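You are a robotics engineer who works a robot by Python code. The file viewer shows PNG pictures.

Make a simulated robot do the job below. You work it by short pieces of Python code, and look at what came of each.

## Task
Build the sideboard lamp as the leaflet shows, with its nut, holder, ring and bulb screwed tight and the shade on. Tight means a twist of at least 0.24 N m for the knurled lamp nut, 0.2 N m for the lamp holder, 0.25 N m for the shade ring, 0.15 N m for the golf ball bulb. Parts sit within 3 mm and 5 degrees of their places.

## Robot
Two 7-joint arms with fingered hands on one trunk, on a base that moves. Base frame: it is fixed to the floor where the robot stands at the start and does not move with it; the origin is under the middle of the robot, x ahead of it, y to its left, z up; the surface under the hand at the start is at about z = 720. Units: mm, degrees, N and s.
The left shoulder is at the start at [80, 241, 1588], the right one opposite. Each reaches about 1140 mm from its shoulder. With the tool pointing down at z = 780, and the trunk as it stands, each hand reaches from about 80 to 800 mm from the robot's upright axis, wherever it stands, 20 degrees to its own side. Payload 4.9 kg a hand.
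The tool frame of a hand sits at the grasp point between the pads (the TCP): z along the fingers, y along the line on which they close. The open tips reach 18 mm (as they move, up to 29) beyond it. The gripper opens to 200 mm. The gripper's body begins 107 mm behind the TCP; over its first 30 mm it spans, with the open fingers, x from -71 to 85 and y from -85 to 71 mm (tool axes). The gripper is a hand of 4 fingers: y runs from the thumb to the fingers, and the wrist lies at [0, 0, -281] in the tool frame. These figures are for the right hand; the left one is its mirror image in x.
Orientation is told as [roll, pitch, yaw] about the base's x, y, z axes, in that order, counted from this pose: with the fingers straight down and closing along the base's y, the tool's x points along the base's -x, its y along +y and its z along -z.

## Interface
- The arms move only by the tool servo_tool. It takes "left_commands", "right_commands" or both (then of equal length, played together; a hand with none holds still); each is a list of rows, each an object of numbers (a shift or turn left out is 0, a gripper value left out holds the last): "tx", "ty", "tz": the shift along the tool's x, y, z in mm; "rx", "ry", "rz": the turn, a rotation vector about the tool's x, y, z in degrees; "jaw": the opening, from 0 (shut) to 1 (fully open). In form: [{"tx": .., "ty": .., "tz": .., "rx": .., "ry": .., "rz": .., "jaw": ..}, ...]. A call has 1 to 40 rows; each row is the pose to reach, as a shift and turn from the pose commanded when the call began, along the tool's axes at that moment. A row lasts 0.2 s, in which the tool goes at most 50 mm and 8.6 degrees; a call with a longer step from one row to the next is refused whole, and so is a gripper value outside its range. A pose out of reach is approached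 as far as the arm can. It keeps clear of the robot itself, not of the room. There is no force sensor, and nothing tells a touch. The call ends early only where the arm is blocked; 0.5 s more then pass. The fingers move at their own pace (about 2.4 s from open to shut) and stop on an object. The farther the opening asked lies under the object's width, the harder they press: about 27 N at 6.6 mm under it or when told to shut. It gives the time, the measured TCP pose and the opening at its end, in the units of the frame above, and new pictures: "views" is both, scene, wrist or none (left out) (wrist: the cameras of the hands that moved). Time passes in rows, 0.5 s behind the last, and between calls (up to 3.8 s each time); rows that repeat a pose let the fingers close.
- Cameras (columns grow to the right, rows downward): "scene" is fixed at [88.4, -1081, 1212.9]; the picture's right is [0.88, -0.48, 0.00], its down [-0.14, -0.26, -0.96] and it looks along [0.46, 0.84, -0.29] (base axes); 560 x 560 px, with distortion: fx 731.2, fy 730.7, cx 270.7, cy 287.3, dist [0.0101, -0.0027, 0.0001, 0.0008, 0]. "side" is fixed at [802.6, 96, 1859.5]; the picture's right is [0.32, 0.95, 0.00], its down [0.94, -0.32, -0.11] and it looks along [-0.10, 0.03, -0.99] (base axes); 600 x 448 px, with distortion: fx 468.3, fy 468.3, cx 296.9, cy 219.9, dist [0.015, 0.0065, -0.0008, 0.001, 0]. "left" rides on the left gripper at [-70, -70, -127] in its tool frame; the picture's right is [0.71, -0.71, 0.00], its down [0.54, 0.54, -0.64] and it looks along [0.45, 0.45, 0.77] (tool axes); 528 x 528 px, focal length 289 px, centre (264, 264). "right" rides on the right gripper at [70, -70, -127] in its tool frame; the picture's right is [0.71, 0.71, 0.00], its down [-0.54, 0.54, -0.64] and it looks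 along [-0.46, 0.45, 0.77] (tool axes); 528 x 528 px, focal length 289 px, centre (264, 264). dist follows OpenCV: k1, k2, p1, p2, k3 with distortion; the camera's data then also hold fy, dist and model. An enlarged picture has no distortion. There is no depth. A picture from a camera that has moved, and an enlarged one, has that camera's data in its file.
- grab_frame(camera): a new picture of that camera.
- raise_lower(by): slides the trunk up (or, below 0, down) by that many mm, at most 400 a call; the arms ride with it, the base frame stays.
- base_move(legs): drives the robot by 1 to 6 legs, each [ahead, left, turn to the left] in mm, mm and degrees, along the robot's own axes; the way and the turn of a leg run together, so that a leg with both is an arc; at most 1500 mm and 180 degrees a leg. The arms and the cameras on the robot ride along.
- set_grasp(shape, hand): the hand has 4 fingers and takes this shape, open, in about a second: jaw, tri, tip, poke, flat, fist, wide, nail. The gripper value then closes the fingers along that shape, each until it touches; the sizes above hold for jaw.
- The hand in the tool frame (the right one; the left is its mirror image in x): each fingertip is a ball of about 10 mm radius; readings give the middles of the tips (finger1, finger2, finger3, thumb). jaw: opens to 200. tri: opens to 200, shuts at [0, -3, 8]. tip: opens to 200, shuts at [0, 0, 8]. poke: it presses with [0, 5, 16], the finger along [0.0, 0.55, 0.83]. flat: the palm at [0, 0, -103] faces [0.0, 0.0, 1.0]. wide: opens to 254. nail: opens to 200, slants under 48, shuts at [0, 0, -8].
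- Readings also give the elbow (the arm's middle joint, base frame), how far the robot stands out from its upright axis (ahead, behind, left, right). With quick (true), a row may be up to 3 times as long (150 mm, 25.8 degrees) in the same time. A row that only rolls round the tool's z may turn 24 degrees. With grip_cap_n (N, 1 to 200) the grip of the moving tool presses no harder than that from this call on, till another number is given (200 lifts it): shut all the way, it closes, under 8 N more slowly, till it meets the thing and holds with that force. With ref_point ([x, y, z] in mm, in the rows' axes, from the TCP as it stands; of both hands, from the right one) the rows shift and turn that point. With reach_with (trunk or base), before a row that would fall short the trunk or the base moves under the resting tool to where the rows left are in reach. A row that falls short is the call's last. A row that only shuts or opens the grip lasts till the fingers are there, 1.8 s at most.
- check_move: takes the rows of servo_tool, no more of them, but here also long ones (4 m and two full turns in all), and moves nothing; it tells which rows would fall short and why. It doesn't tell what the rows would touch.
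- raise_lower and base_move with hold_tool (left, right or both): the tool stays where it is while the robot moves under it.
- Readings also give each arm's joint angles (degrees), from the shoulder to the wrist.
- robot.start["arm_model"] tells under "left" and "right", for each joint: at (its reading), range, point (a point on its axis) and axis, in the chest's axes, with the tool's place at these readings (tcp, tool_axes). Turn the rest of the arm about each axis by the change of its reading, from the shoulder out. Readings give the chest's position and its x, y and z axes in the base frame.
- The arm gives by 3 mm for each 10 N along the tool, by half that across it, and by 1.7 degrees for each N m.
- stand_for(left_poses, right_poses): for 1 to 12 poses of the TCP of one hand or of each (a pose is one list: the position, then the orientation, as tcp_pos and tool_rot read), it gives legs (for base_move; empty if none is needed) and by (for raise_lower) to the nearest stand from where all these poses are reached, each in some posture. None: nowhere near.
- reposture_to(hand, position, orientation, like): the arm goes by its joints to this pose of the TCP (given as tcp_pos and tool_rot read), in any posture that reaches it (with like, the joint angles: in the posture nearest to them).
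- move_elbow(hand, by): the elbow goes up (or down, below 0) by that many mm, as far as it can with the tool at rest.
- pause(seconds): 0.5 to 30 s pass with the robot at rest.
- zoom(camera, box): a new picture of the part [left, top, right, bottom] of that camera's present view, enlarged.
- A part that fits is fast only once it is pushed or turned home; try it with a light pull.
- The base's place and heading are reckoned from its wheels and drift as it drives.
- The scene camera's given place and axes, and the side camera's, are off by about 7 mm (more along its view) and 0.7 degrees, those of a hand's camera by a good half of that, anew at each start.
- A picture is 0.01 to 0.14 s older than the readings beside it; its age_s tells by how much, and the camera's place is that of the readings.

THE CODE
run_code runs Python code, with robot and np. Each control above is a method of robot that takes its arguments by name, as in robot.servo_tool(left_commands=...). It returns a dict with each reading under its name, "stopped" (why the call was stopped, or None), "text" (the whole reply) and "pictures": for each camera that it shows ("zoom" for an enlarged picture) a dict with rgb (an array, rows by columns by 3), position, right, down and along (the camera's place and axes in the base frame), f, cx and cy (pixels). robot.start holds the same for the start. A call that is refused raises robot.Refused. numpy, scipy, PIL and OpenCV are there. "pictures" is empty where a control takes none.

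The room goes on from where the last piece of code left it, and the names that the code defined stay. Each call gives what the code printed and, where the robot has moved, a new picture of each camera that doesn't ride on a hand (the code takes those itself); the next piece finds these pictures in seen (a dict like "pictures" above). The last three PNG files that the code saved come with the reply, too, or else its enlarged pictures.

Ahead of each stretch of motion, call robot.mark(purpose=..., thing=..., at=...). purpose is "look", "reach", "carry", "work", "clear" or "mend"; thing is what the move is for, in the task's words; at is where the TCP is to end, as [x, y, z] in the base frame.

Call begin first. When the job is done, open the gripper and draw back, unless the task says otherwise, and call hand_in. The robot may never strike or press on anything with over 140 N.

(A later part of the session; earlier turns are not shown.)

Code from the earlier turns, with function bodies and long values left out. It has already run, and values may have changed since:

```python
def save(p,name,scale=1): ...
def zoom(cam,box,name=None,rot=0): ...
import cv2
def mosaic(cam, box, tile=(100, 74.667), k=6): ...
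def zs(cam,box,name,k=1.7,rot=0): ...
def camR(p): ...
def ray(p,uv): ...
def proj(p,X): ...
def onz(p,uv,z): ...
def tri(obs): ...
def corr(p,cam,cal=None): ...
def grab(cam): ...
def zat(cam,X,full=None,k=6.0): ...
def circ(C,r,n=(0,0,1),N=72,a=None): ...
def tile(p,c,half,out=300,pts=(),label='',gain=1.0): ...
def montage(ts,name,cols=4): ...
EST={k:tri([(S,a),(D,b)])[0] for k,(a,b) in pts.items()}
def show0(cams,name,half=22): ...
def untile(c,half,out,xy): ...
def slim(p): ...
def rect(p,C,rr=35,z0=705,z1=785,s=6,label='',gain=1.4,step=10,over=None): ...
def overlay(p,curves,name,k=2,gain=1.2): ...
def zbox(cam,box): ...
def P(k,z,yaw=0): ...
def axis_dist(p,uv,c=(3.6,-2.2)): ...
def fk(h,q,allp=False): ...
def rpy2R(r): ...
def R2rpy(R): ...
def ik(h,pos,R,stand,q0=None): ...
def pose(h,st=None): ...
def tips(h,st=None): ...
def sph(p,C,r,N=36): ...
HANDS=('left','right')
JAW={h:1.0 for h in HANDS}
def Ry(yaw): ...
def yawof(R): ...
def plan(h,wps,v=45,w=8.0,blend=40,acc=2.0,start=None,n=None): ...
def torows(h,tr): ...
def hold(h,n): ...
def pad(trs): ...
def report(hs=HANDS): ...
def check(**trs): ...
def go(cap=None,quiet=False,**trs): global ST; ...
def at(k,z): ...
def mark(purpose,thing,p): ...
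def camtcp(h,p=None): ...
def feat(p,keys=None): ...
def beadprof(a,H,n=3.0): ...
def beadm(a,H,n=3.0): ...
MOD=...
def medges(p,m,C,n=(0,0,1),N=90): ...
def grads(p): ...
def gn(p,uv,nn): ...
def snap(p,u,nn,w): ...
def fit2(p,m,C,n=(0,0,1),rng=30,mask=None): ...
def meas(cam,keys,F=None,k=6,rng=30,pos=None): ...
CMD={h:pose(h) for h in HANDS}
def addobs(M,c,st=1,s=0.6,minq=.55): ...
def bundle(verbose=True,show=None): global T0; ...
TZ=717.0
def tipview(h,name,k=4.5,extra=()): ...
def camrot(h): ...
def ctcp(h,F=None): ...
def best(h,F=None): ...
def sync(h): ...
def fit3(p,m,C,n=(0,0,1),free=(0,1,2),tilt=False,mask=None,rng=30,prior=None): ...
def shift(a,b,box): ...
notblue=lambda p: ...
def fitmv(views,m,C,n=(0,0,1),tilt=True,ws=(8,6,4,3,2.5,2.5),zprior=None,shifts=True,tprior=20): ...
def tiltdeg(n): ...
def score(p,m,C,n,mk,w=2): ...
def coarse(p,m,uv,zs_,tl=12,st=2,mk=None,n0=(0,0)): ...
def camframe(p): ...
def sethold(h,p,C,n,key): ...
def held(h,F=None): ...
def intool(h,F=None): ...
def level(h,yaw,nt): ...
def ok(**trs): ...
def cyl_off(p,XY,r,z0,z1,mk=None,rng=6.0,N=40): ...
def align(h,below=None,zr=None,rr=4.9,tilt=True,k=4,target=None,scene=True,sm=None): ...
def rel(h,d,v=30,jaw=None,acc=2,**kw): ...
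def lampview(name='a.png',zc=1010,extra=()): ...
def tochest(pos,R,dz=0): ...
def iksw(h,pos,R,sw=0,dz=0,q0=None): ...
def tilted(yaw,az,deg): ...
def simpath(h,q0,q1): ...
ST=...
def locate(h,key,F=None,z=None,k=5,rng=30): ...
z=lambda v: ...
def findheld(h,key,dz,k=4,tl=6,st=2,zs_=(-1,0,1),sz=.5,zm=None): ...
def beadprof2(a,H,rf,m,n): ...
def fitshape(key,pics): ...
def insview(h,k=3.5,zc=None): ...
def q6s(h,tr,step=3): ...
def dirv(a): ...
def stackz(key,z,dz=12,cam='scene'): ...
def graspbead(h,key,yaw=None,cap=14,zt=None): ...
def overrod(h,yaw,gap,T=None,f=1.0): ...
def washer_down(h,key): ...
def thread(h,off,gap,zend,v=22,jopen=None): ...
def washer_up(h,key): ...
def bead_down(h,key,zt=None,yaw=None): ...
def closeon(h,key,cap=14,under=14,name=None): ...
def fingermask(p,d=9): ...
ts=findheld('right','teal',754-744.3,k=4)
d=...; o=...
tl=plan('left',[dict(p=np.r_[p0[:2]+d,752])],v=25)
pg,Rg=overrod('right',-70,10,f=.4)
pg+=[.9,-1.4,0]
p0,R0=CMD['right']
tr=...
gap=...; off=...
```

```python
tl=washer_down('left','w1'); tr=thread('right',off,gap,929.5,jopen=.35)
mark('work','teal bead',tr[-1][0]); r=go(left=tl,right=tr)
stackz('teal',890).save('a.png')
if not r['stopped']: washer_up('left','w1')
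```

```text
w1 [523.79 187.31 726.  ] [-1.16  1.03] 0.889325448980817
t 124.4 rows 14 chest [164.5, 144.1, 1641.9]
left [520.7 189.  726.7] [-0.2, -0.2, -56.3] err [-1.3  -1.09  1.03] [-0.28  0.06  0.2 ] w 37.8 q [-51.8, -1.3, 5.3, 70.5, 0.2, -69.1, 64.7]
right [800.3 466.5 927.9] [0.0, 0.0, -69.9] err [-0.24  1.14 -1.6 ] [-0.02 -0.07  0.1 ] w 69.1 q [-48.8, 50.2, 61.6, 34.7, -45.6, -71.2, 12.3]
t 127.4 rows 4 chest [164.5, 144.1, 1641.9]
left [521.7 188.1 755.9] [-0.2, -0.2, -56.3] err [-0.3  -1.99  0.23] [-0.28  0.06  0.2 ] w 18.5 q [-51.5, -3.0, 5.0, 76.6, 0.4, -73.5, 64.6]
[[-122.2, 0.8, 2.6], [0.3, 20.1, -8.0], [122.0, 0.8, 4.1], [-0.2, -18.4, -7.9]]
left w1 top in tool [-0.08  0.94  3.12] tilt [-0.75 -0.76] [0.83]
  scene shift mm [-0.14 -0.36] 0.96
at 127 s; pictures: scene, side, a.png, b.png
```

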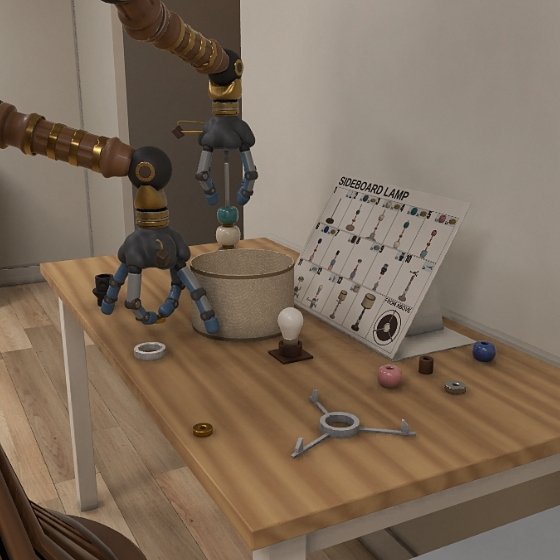

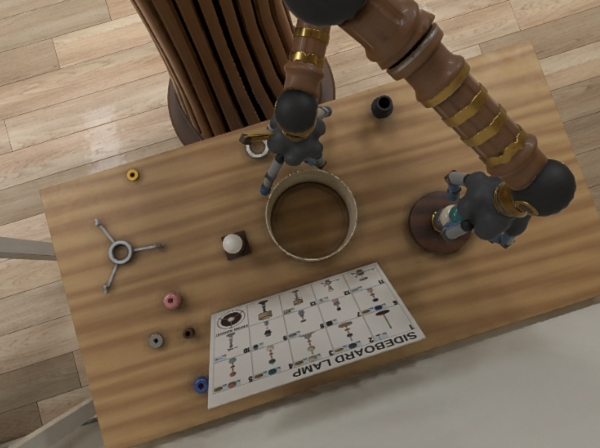

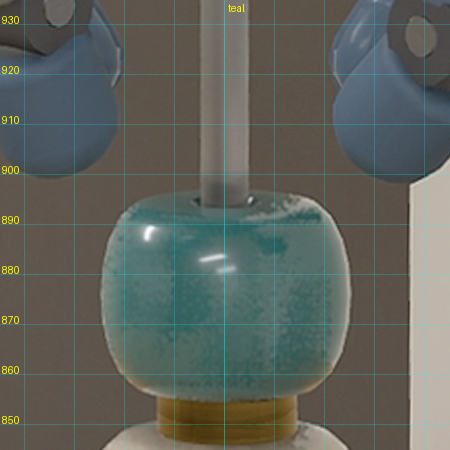

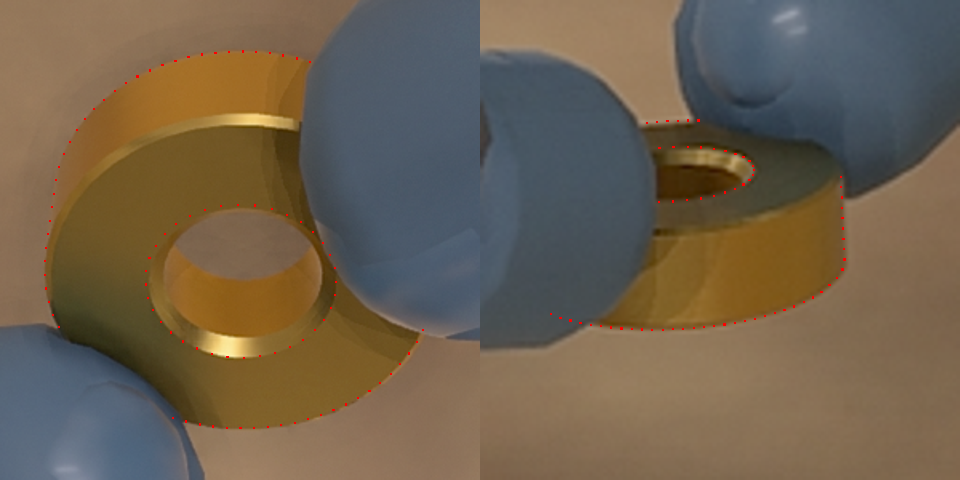

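```python
p0,R0=CMD['right']
tr=plan('right',[dict(p=p0+dirv(245)*15+[0,0,12],v=25,blend=10),dict(p=p0+dirv(245)*130+[0,0,12],yaw=-70),dict(p=[765,-140,905],jaw=.3),dict(p=at('pink',812),v=32)],v=49,blend=60)
pg,Rg=overrod('left',20,9,f=.5); pg+=[-.5,-1,0]; p0,R0=CMD['left']
tl=hold('left',9)+plan('left',[dict(p=p0+[0,0,165],v=32,blend=35),dict(p=[715,385,pg[2]-3],yaw=12),dict(p=pg,R=Rg,v=28)],v=42,blend=55,acc=2.5)
q6s('left',tl[9:])
if ok(left=tl,right=tr):
    mark('carry','brass washer (left hand); right hand reaches for the pink bead',pg); r=go(left=tl,right=tr); print(ST['left_elbow'],ST['right_elbow'])
    off,gap,C,n,B=align('left',k=5)
```

```text
left q6 [-75, -86, -98, -104, -108, -110, -107, -106]
t 134.7 rows 30 chest [165.8, 141.5, 1643.6]
left [ 798.9  464.5 1045.8] [-0.5, -0.3, 20.0] err [-0.33  0.79  0.17] [-0.14  0.03 -0.  ] w 17.8 q [-28.8, 25.7, 28.5, 83.4, -11.9, -105.4, 94.0]
right [ 767.7 -209.5  810.8] [0.0, 0.0, -69.9] err [-1.23 -0.19 -1.2 ] [0.  0.  0.1] w 60.0 q [-29.0, 14.9, 78.7, 75.6, -14.7, -78.7, -51.2]
[396.0, 359.2, 1253.7] [417.4, -13.6, 1215.3]
in hand: moved [ 0.32 -0.13  0.  ] tilt [-1.    1.69] [0.85]
hand cam: rod off -1.45 q 0.018 z 959..1004 -> part off 0.10 along [0.45 0.89]
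scene: part [4.18 0.95] 0.85 rod [0.19 1.29] -0.2 -> part off 1.19 gap 10.4
offset [ 1.1  -0.45]
at 135 s; pictures: scene, side, a.png
```

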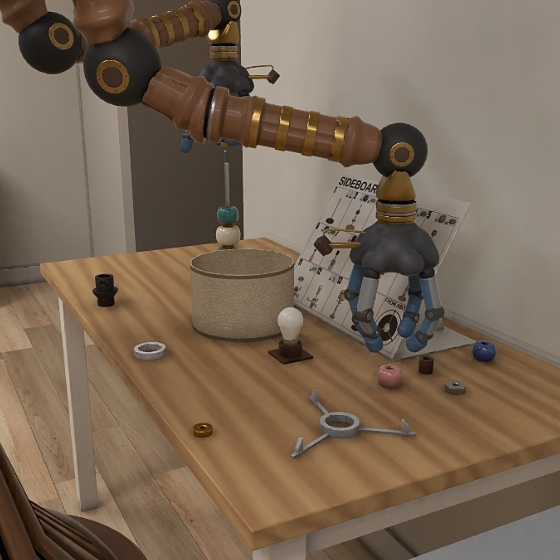

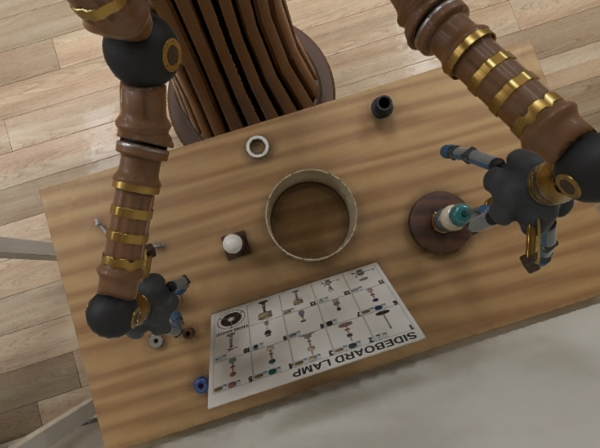

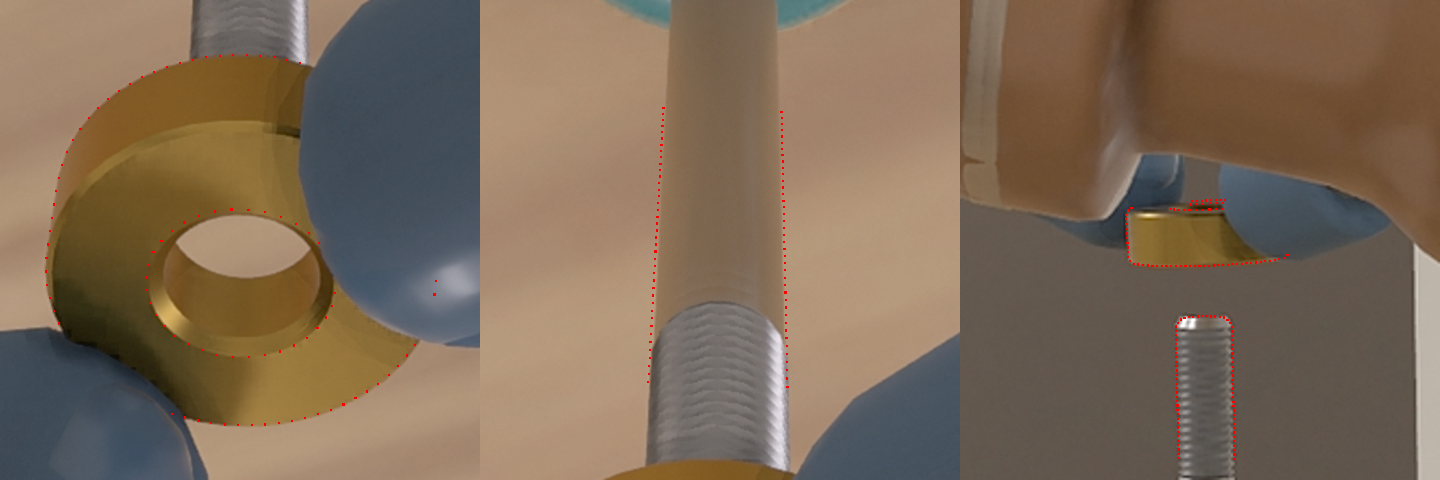

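```python
tr=bead_down('right','pink'); tl=thread('left',off,gap,930.5,jopen=.24)
mark('work','brass washer',tl[-1][0]); r=go(left=tl,right=tr)
closeon('right','pink')
ts=findheld('right','pink',746.8-742.5,k=4); montage(ts,'b.png')
B=zat('left',at('rod',900),None,3); overlay(B,[(circ(at('rod',903.3),13.7),'red')],'a.png',1)
```

```text
pink [ 770.3  -209.27  746.66] [ 2.17 -1.26] 0.9727525515311523
t 138.6 rows 13 chest [165.9, 141.4, 1643.6]
left [798.  463.1 929.9] [-0.5, -0.3, 20.0] err [-0.13 -1.05 -0.6 ] [-0.14  0.03 -0.  ] w 48.5 q [-27.5, 24.3, 28.8, 69.0, -10.9, -90.0, 95.3]
right [ 769.1 -210.   742.8] [0.0, 0.1, -69.9] err [-2.    0.57 -0.16] [0.09 0.03 0.1 ] w 54.5 q [-16.7, 18.6, 74.1, 60.6, -19.2, -66.9, -53.4]
t 139.8 rows 2 chest [166.0, 141.3, 1643.6]
right [ 769.4 -209.9  742.4] [0.0, 0.1, -69.9] err [-1.7   0.67 -0.56] [0.09 0.03 0.1 ] w 37.3 q [-16.6, 18.7, 74.0, 60.4, -19.3, -66.8, -53.5]
[[26.5, 0.0, 8.0], [0.1, 25.9, 7.3], [-26.1, 0.2, 6.6], [-0.1, -25.3, 7.0]]
right pink top in tool [-0.63 -0.31 -5.95] tilt [-0.57  0.03] [0.96]
  scene shift mm [-0.98 -0.83] 0.87
at 140 s; pictures: scene, side, b.png, a.png
```

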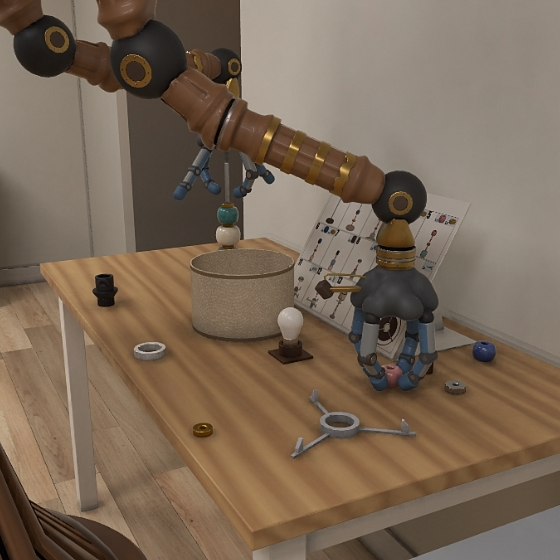

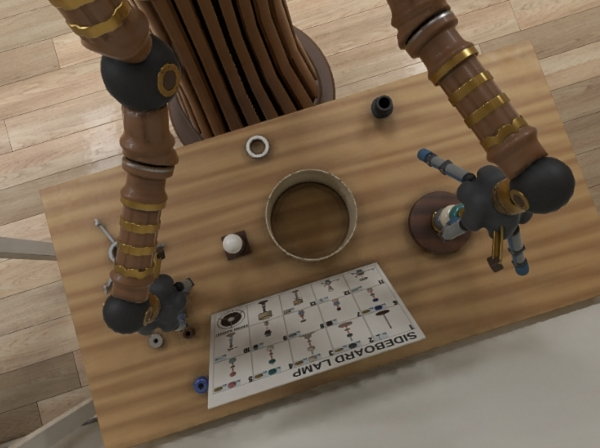

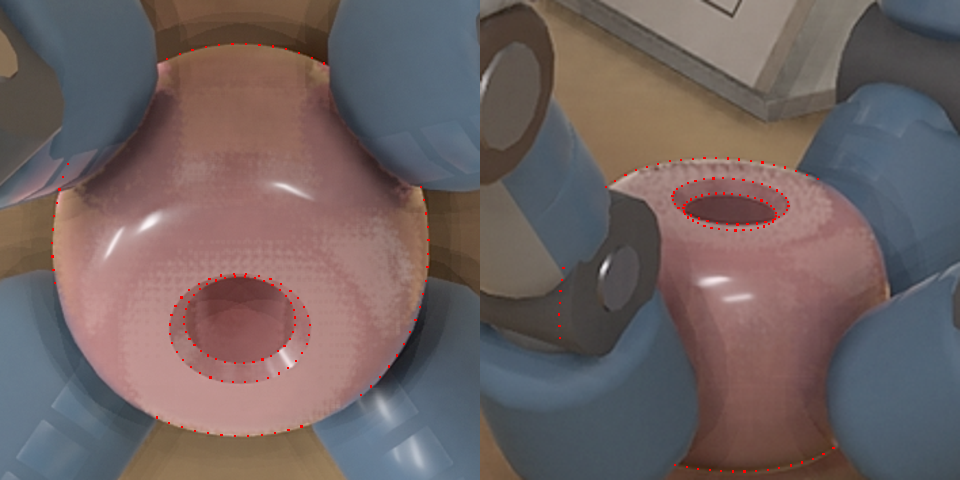

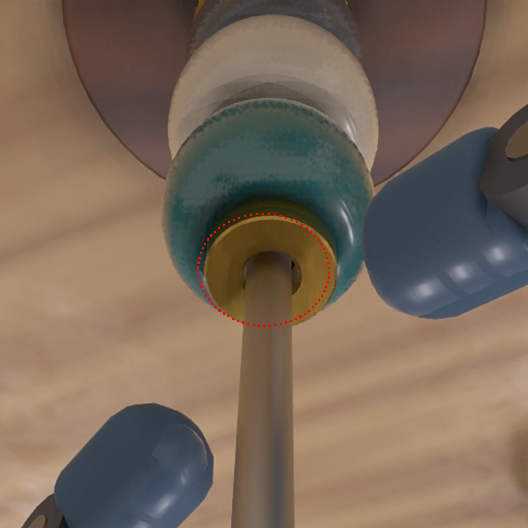

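```python
p0,R0=CMD['left']
tl=plan('left',[dict(p=p0+dirv(155)*15+[0,0,12],v=22,blend=10),dict(p=p0+dirv(155)*150+[0,0,12],yaw=20),dict(p=at('holder',860),yaw=20,jaw=.6)],v=45,blend=40)
pg,Rg=overrod('right',-70,10,f=.4); pg+=[1.2,-1.4,0]; p0,R0=CMD['right']
tr=plan('right',[dict(p=p0+[0,3,120],v=30),dict(p=[785,0,970]),dict(p=pg+[-5,-130,-2]),dict(p=pg,R=Rg,v=30)],v=49,acc=2.5,blend=70)
q6s('right',tr)
if ok(left=tl,right=tr):
    mark('carry','pink bead (right hand); left hand goes toward the lamp holder',pg); r=go(left=tl,right=tr); print(ST['left_elbow'],ST['right_elbow'])
    off,gap,C,n,B=align('right',k=4)
```

```text
right q6 [-71, -82, -94, -103, -107, -108, -104, -98, -98]
t 145.6 rows 23 chest [163.7, 144.2, 1643.0]
left [486.6 423.8 860.5] [-0.1, 0.0, 20.0] err [-0.18  0.24  0.5 ] [-0.09 -0.03  0.  ] w 118.7 q [-36.6, -19.2, 17.9, 105.2, 5.8, -86.6, 114.0]
right [ 799.8  463.  1057.5] [0.0, 0.0, -69.9] err [-1.   -1.89 -0.84] [0.21 0.09 0.1 ] w 37.4 q [-58.3, 49.6, 59.7, 59.8, -41.1, -90.1, 5.3]
[76.2, 446.0, 1211.3] [434.7, 259.9, 1368.8]
in hand: moved [-0.32  0.27 -0.  ] tilt [-0.37 -0.24] [0.84]
hand cam: rod off 1.00 q 0.008 z 941..986 -> part off -0.11 along [-0.4  -0.92]
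scene: part [ 5.24 -0.47] 0.78 rod [0.33 1.44] -0.15 -> part off 2.01 gap 8.6
offset [ 1.88 -0.71]
at 146 s; pictures: scene, side, a.png
```

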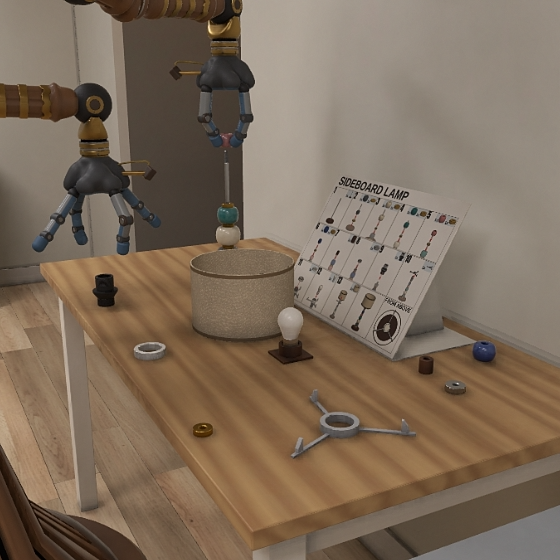

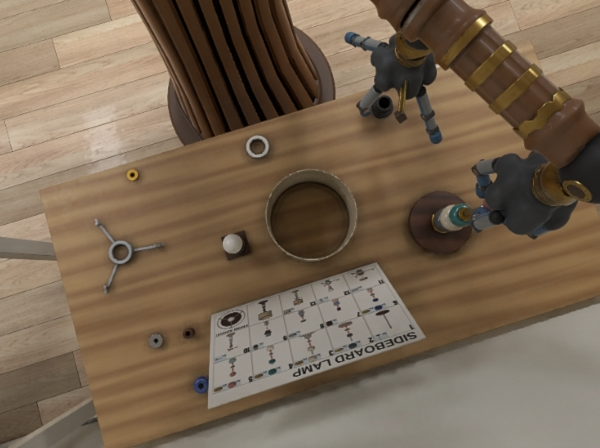

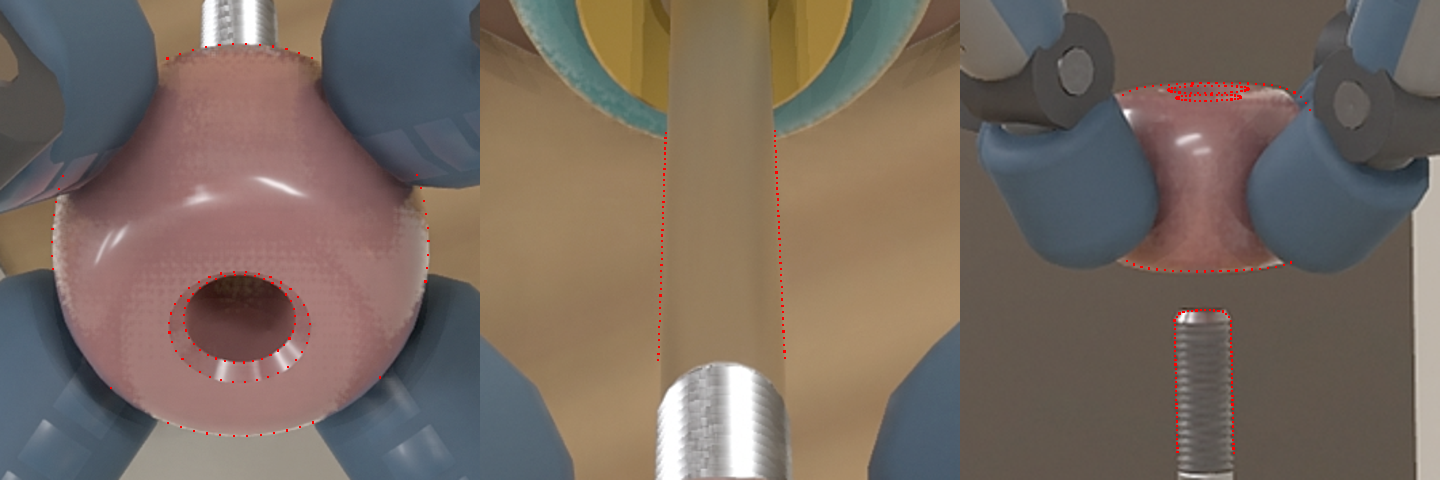

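```python
def rodrect(z0=1010,z1=1080,rr=35,name='a.png',s=12):
    ps=zat('scene',at('rod',(z0+z1)/2),None,6); im=rect(ps,EST['rod'],rr,z0,z1,s,'',1.5,step=5)
    if name: im.save(name)
    return im
rodrect()
M=C-n*29.8; print(np.dot(M[:2]-EST['rod'][:2],[.908,-.418]))
```

```text
0.10108395512864854
at 146 s; pictures: a.png
```

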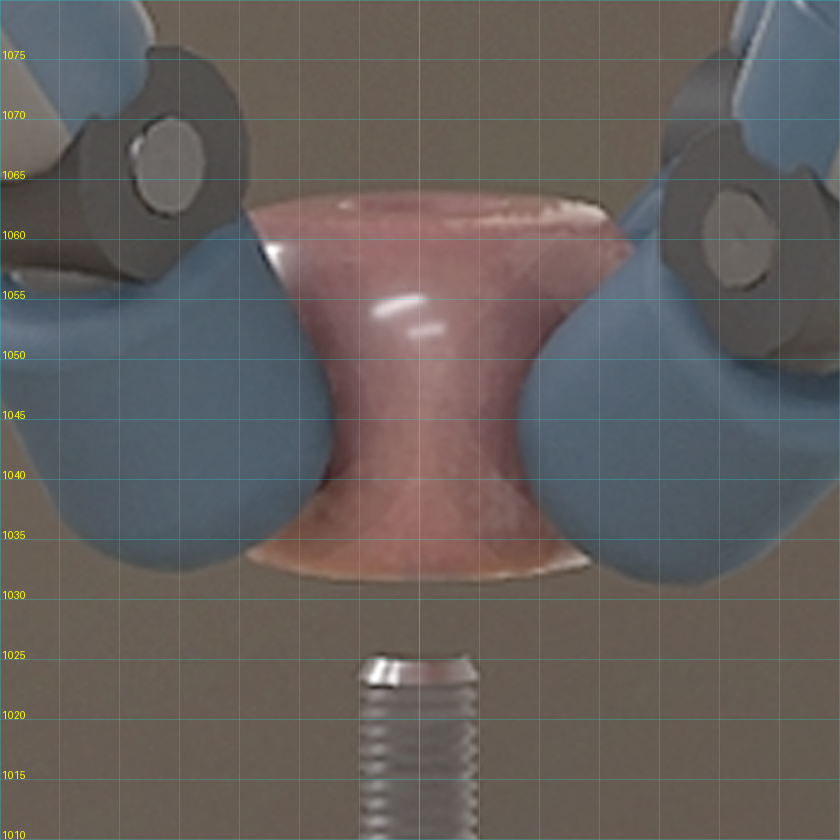

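```python
tr=thread('right',[.4,-.05],gap,CMD['right'][0][2]-129,jopen=.31)
mark('work','pink bead',tr[-1][0]); r=go(right=tr)
stackz('pink',915).save('a.png')
```

```text
t 149.4 rows 14 chest [163.9, 144.1, 1643.0]
right [800.3 465.6 928.3] [0.0, -0.1, -69.9] err [-0.1   0.66 -1.04] [0.12 0.06 0.1 ] w 61.0 q [-47.2, 49.2, 56.3, 33.7, -41.6, -71.7, 13.5]
at 149 s; pictures: scene, side, a.png
```

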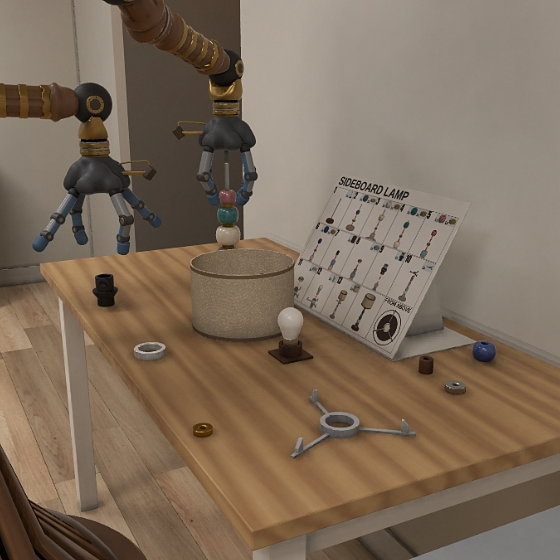

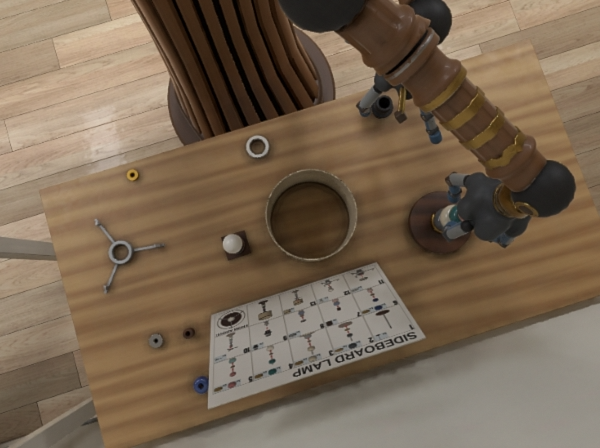

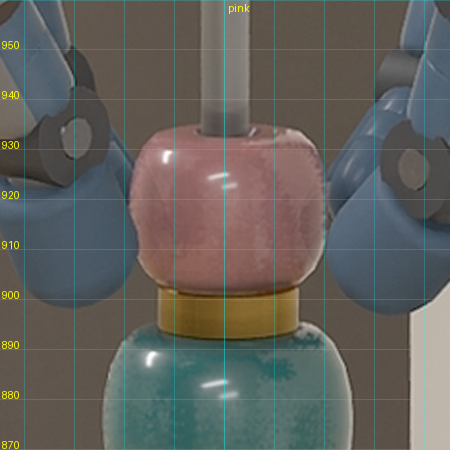

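```python
p0,R0=CMD['right']
tr=plan('right',[dict(p=p0+[0,0,48],v=24,blend=12,jaw=.36),dict(p=p0+dirv(245)*130+[0,0,48],yaw=-70,jaw=.42),dict(p=[500,-120,880],yaw=-90,jaw=.8),dict(p=at('w2',830),yaw=-95,jaw=.9,v=35)],v=49,blend=60)
q6s('right',tr)
if ok(right=tr):
    mark('reach','brass washer',tr[-1][0]); r=go(right=tr); print(ST['right_elbow'])
    if not r['stopped']:
        ST=robot.set_grasp(shape='nail',hand='right'); JAW['right']=1.0
        F=grab('right'); X,d,q,o=locate('right','w2',F,z=726); print(X,d,q); addobs({'w2':o},'right',s=.8)
        p0,R0=CMD['right']; tr=plan('right',[dict(p=np.r_[p0[:2]+d,752],jaw=.19)],v=25)
        go(right=tr); overlay(grab('right'),[],'a.png',1.2)
```

```text
right q6 [-77, -93, -101, -100, -94, -86, -80, -78]
right hand would fall short: row 15, 16, 17, 18, 19, 20, 21 (row 15: joint 3 at its end (1 is at the shoulder); short by 8.0 mm and 0.0 degrees; another posture of the arm reaches the last pose; with reach_with the robot looks for a place from which the rows are in reach)
right fingertips at the last pose, as now bent (base frame): [[445.0, -174.0, 821.0], [482.0, -218.0, 821.0], [438.0, -254.0, 821.0], [401.0, -211.0, 821.0]]
at 149 s; pictures: scene, side
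```

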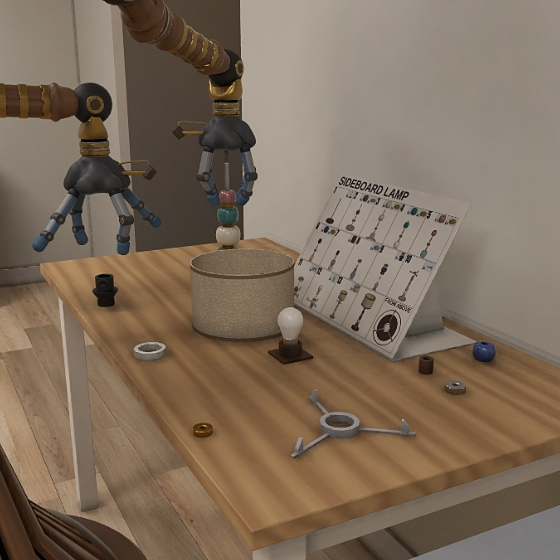

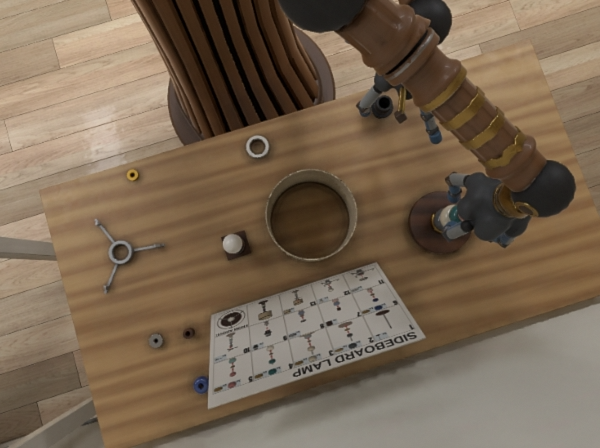

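```python
p0,R0=CMD['right']
mark('clear','pink bead',p0+[0,0,48]); go(right=plan('right',[dict(p=p0+[0,0,48],jaw=.36)],v=24),quiet=True)
mark('reach','brass washer',at('w2',830))
ST=robot.move_elbow(hand='right',by=-80); print(ST['time_s'],ST['right_elbow']); report(['right'])
p0,R0=CMD['right']
tr=plan('right',[dict(p=p0+dirv(245)*130,yaw=-70,jaw=.42),dict(p=[500,-120,880],yaw=-90,jaw=.8),dict(p=at('w2',830),yaw=-95,jaw=.9,v=35)],v=49,blend=60)
if ok(right=tr):
    r=go(right=tr); print(ST['right_elbow'])
    if not r['stopped']:
        ST=robot.set_grasp(shape='nail',hand='right'); JAW['right']=1.0
        F=grab('right'); X,d,q,o=locate('right','w2',F,z=726); print(X,d,q); addobs({'w2':o},'right',s=.8)
        p0,R0=CMD['right']; tr=plan('right',[dict(p=np.r_[p0[:2]+d,752],jaw=.19)],v=25)
        go(right=tr); overlay(grab('right'),[],'a.png',1.2)
```

```text
152.4 [498.0, 178.9, 1328.1]
right [799.8 464.  976.5] [0.1, -0.5, -70.0] err [-0.6  -0.94 -0.84] [-0.23 -0.18  0.  ] w 71.0 q [-37.8, 40.3, 14.1, 46.9, -9.6, -86.3, 23.0]
t 157.6 rows 20 chest [160.8, 139.5, 1641.7]
right [ 440.9 -213.7  828.8] [0.2, 0.0, -95.0] err [-1.7   0.58 -1.2 ] [-0.02 -0.2  -0.  ] w 178.5 q [-23.7, -46.8, 26.4, 108.8, 20.7, -66.2, 16.9]
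[77.5, -275.1, 1309.2]
[ 443.86 -214.31  726.  ] [ 3.47 -0.8 ] 0.917656121942054
t 161.6 rows 13 chest [161.0, 139.6, 1641.7]
right [ 445.4 -214.   751.1] [0.2, 0.0, -95.0] err [-0.67  1.07 -0.9 ] [-0.02 -0.2  -0.  ] w 51.0 q [-25.6, -40.9, 26.4, 94.9, 19.9, -58.3, 14.9]
at 162 s; pictures: scene, side, a.png
```

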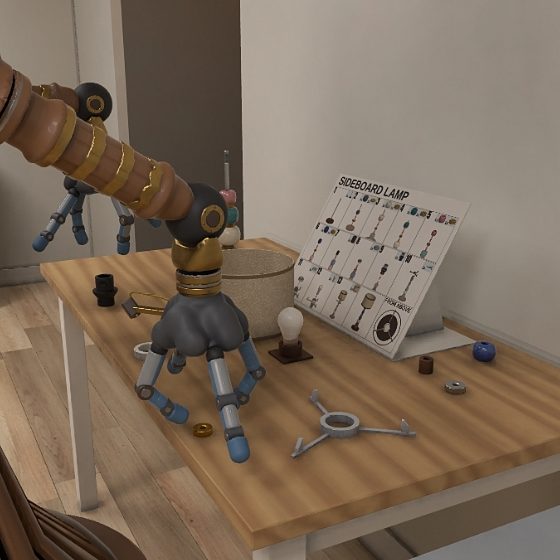

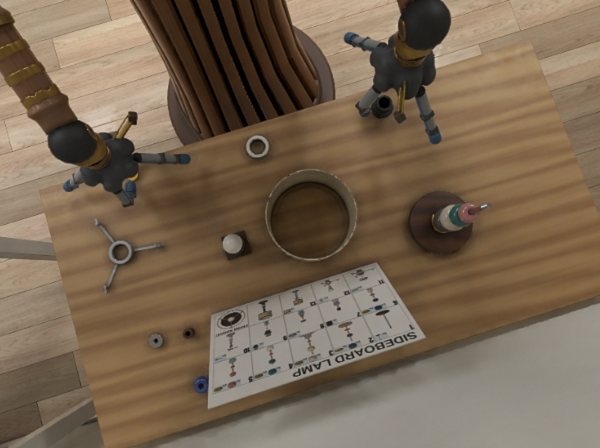

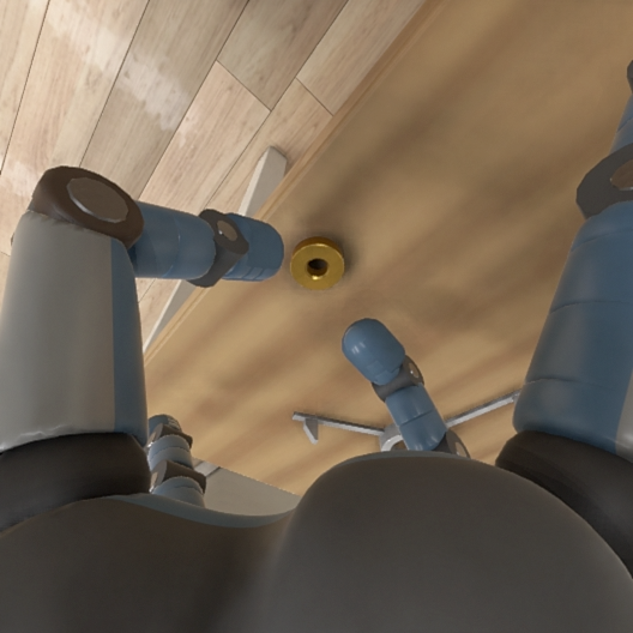

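```python
tr=washer_down('right','w2'); tr=[(p+[0,0,1.0],R,j) for p,R,j in tr]
mark('reach','brass washer',tr[-1][0]); go(right=tr); print(ST['right_fingertips'])
washer_up('right','w2')
```

```text
w2 [ 443.01 -214.32  726.  ] [-2.92  0.71] 0.7301587301587301
t 163.3 rows 4 chest [161.1, 139.6, 1641.7]
right [ 441.5 -213.6  726.7] [0.2, 0.0, -95.0] err [-1.65  0.77 -0.69] [-0.02 -0.2  -0.  ] w 38.3 q [-25.7, -39.0, 26.0, 90.2, 19.5, -55.4, 14.2]
[[146.2, -1.0, -12.8], [1.0, 27.5, -7.3], [-141.7, 0.0, -9.9], [-0.6, -29.1, -7.9]]
t 166.2 rows 4 chest [160.8, 139.6, 1641.6]
right [ 443.2 -213.3  754.8] [0.2, 0.0, -95.0] err [ 0.05  1.07 -2.59] [-0.02 -0.2  -0.  ] w 20.4 q [-24.7, -41.4, 25.8, 96.1, 19.5, -58.8, 15.0]
[[122.2, 0.1, 4.0], [0.1, 19.4, -7.9], [-120.5, 0.1, 4.1], [0.0, -19.5, -6.9]]
right w2 top in tool [-1.85  0.16  1.85] tilt [-1.06  0.5 ] [0.84]
  scene shift mm [-0.54 -0.03] 0.97
at 166 s; pictures: scene, side, b.png
```

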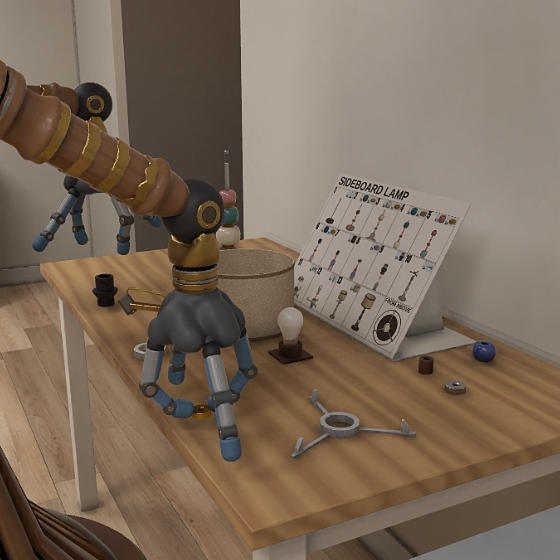

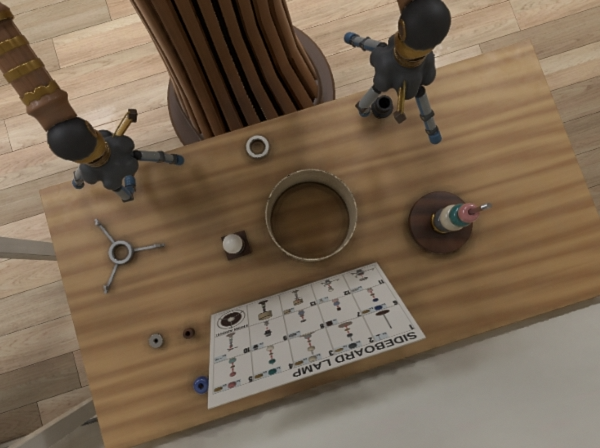

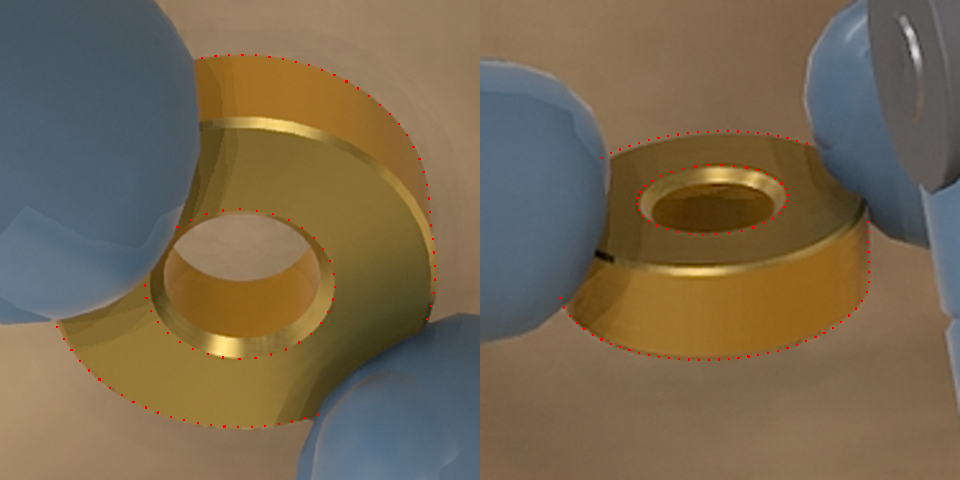

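```python
pg,Rg=overrod('right',-70,10,f=.5); pg+=[1.,-1.2,0]; p0,R0=CMD['right']
tr=plan('right',[dict(p=p0+[15,15,90],v=28),dict(p=[690,60,965],yaw=-78),dict(p=pg+[-10,-140,-2],yaw=-71),dict(p=pg,R=Rg,v=30)],v=47,acc=2.5,blend=70)
q6s('right',tr)
if ok(right=tr):
    mark('carry','brass washer',pg); r=go(right=tr); print(ST['right_elbow'])
    off,gap,C,n,B=align('right',k=5)
```

```text
right q6 [-70, -78, -87, -97, -104, -107, -106, -101, -96, -96]
t 171.7 rows 25 chest [164.7, 144.4, 1642.3]
right [ 797.9  466.2 1045.2] [0.2, -0.6, -69.9] err [-1.82  0.1  -0.13] [-0.08  0.02  0.1 ] w 20.0 q [-43.0, 40.4, 22.0, 57.7, -14.9, -95.6, 19.7]
[481.2, 191.8, 1326.9]
in hand: moved [ 0.62 -0.81 -0.98] tilt [-0.42 -0.74] [0.81]
hand cam: rod off 1.35 q 0.013 z 958..1003 -> part off 0.00 along [-0.42 -0.91]
scene: part [-3.08 -2.88] 0.73 rod [0.4  1.75] -0.15 -> part off -0.30 gap 9.6
offset [-0.27  0.12]
at 172 s; pictures: scene, side, a.png
```

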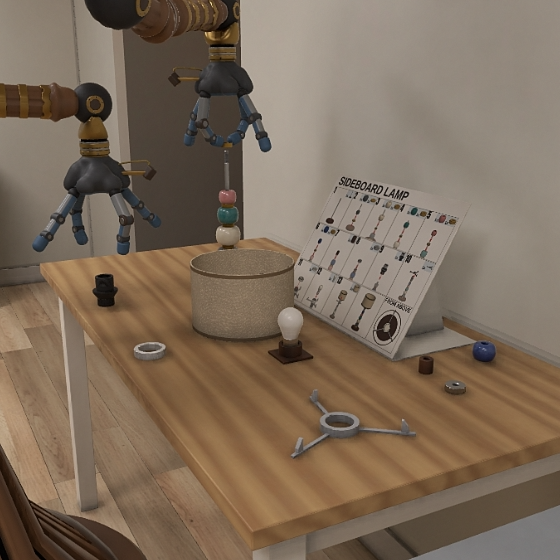

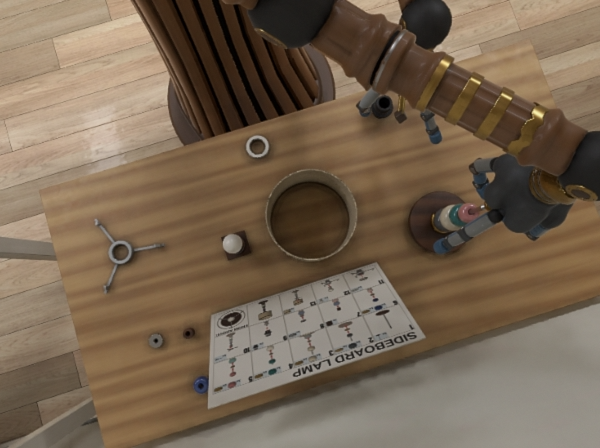

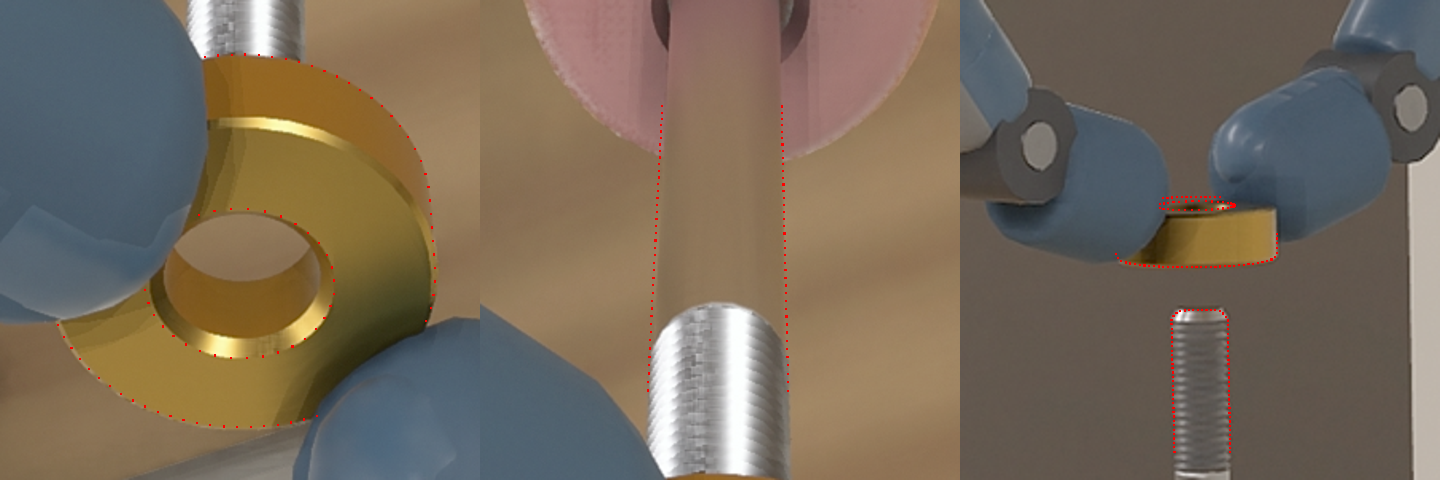

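```python
tr=thread('right',off,gap,CMD['right'][0][2]-99.3,jopen=.22)
mark('work','brass washer',tr[-1][0]); r=go(right=tr)
stackz('w',935).save('a.png')
p1=zbox('side',[120,340,265,448]); p2=zbox('scene',[410,270,560,420])
g=[(np.array([[x,y,TZ] for y in range(-400,0,10)]),c) for x,c in((1000,'red'),(1050,'cyan'),(1100,'yellow'))]
montage([overlay(p1,g,None,1.25,1.5).resize((750,560)),overlay(p2,g,None,1,1.3).crop((0,0,750,560))],'b.png')
```

```text
t 176.2 rows 12 chest [164.7, 144.4, 1642.2]
right [798.5 466.7 945.6] [0.4, -0.5, -69.9] err [-1.49  0.73 -0.43] [ 0.08 -0.13  0.1 ] w 42.7 q [-40.0, 42.1, 21.3, 40.0, -14.9, -80.1, 21.8]
at 176 s; pictures: scene, side, a.png, b.png
```

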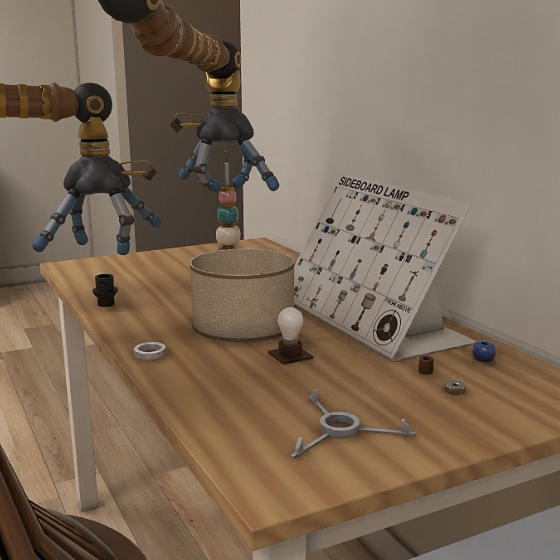

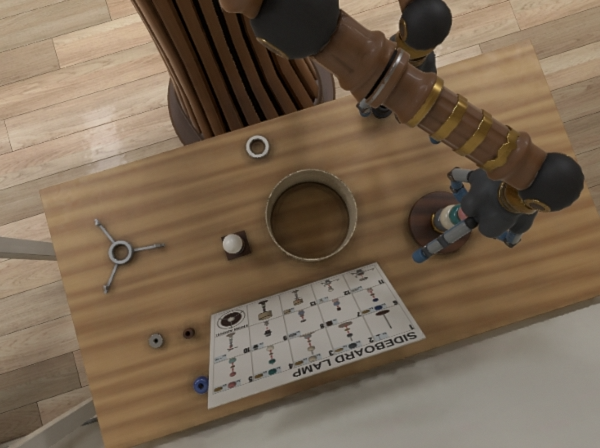

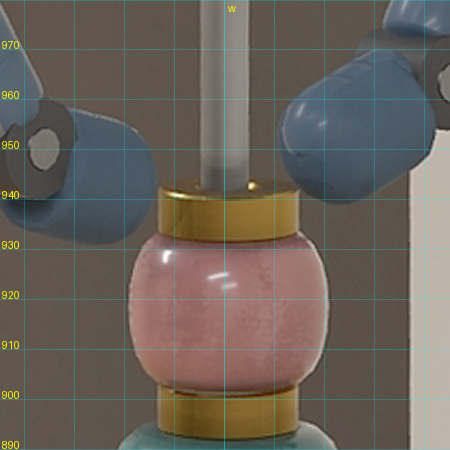

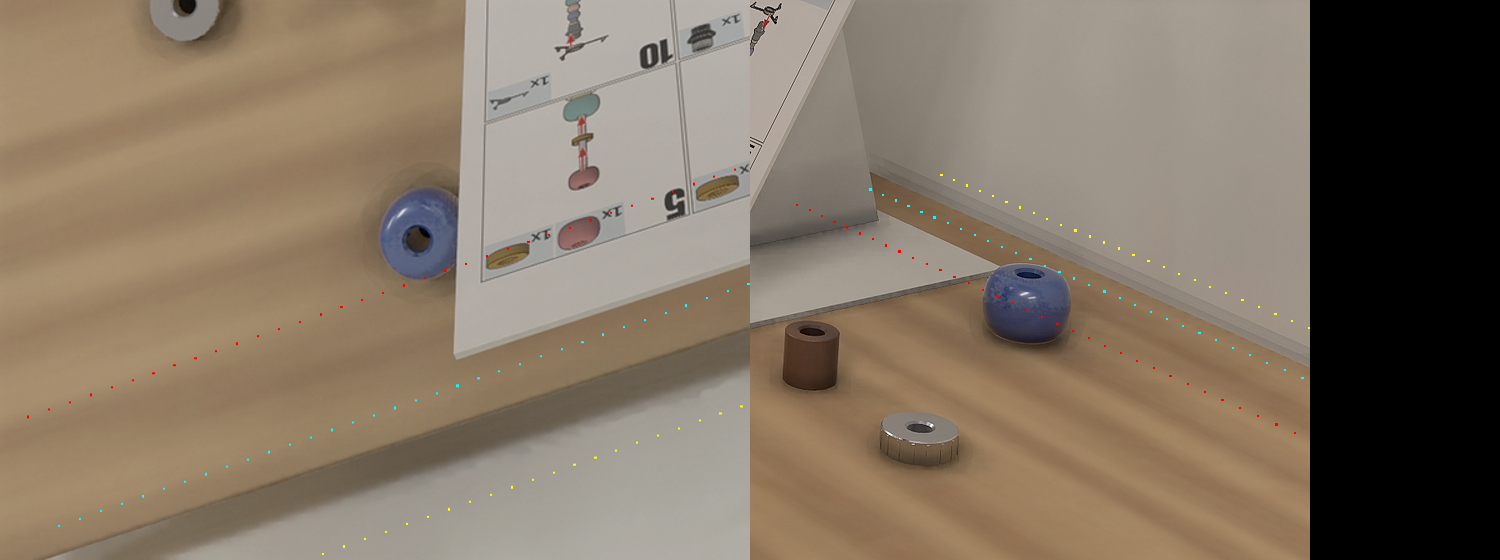

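```python
p0,R0=CMD['right']
tr=plan('right',[dict(p=p0+[0,0,24],v=20,blend=10,jaw=.24),dict(p=p0+dirv(245)*130+[0,0,26],yaw=-70,jaw=.4),dict(p=[800,-240,960],yaw=-48,jaw=.9)],v=49,blend=60)
if ok(right=tr):
    mark('reach','blue bead',[975,-236,790]); r=go(right=tr); print(ST['right_elbow'])
    if not r['stopped']:
        ST=robot.set_grasp(shape='jaw',hand='right'); JAW['right']=1.0
        tr=plan('right',[dict(p=[880,-243,935],yaw=-45,jaw=.5),dict(p=[972,-238,915],jaw=.27)],v=25)
        if ok(right=tr):
            r=go(right=tr); print(ST['right_fingertips'])
            F=grab('right'); leaf=np.array([[831+(z_-722)*.583,-136-(z_-722)*.01,z_] for z_ in range(722,982,8)])
            overlay(F,[(leaf,'red'),(EST['blue'][None],'red')],'a.png',1.3)
```

```text
t 180.8 rows 18 chest [163.9, 140.5, 1643.0]
right [ 802.2 -237.   960.2] [-0.1, -0.1, -48.2] err [2.2 3.  0.2] [-0.14  0.01 -0.2 ] w 178.1 q [-5.0, 12.3, 46.4, 91.6, -9.0, -99.8, -68.7]
[426.7, -55.6, 1211.6]
t 184.8 rows 13 chest [165.5, 141.1, 1641.3]
right [ 970.3 -237.   914.3] [0.1, 0.2, -45.0] err [-1.7  1.  -0.7] [ 0.21  0.07 -0.  ] w 60.3 q [11.8, 37.8, 40.7, 48.5, -23.7, -79.8, -71.1]
[[35.7, 0.4, 7.1], [-0.4, 35.3, 7.1], [-34.9, 0.7, 6.7], [-1.1, -40.8, 6.9]]
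at 185 s; pictures: scene, side, a.png
```

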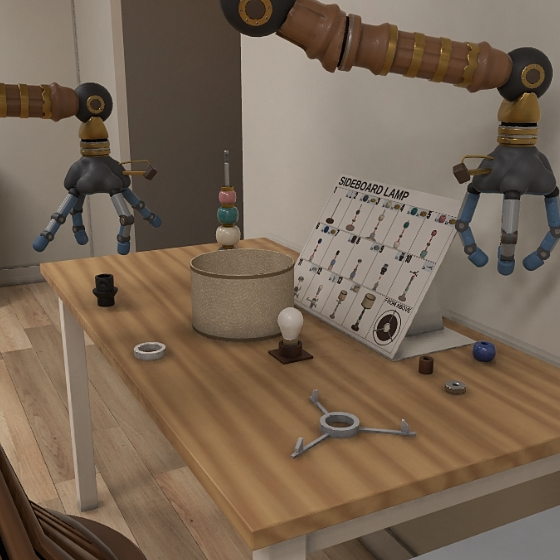

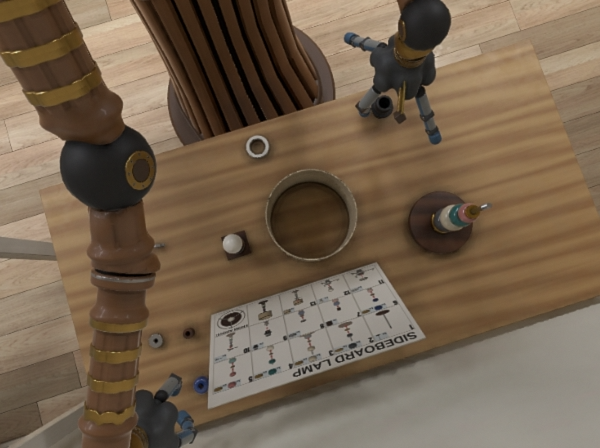

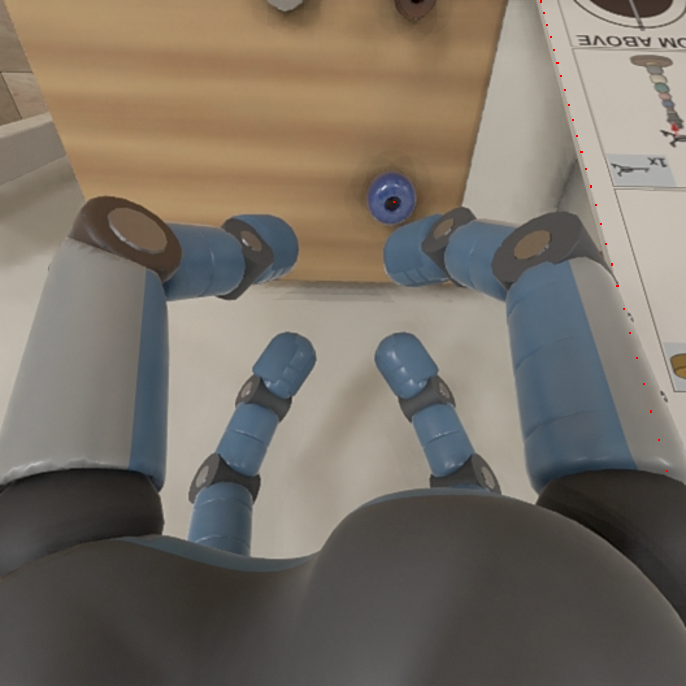

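```python
X,d,q,o=locate('right','blue'); print(X,d,q); addobs({'blue':o},'right',s=.8)
def trunk(by,holdt=None):
    global ST
    z0=ST['chest position'][2]; ST=robot.raise_lower(by=by,**({'hold_tool':holdt} if holdt else {})); print('trunk',ST['stopped'],ST['time_s'],ST['chest position'])
    for h in HANDS: sync(h)
    report()
trunk(-125,'left')
X,d,q,o=locate('right','blue'); print(X,d,q)
p0,R0=CMD['right']; tg=np.r_[p0[:2]+d,742.5]
tr=plan('right',[dict(p=tg+[0,0,33],jaw=.27,blend=6),dict(p=tg,v=15)],v=20)
if q>.5 and ok(right=tr):
    mark('reach','blue bead',tg); go(right=tr); overlay(grab('right'),[(leaf,'red')],'a.png',1.2)
```

```text
[ 980.75 -200.31  746.67] [ 8.64 37.42] 0.9962082234161342
trunk None 187.4 [165.3, 141.3, 1516.5]
left [487.3 422.  862.1] [0.0, 0.0, 20.0] err [-0.06  0.13  0.52] [ 0.02 -0.02 -0.03] w 119.1 q [-36.5, -19.3, 19.7, 122.5, 6.6, -104.0, 114.1]
right [ 972.4 -237.1  789.4] [0.1, 0.1, -45.0] err [ 0.82  0.27 -0.27] [ 0.02 -0.01 -0.03] w 53.1 q [11.1, 38.1, 42.3, 48.4, -24.7, -79.5, -71.5]
[ 979.71 -201.02  746.67] [ 8.68 36.52] 0.835058628243192
t 189.9 rows 7 chest [165.4, 141.4, 1516.5]
right [ 977.9 -201.8  741.9] [0.1, 0.2, -45.0] err [-2.36 -0.96 -0.6 ] [ 0.09  0.06 -0.03] w 53.1 q [13.1, 40.6, 40.4, 35.3, -26.2, -70.5, -66.1]
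at 190 s; pictures: scene, side, a.png
```

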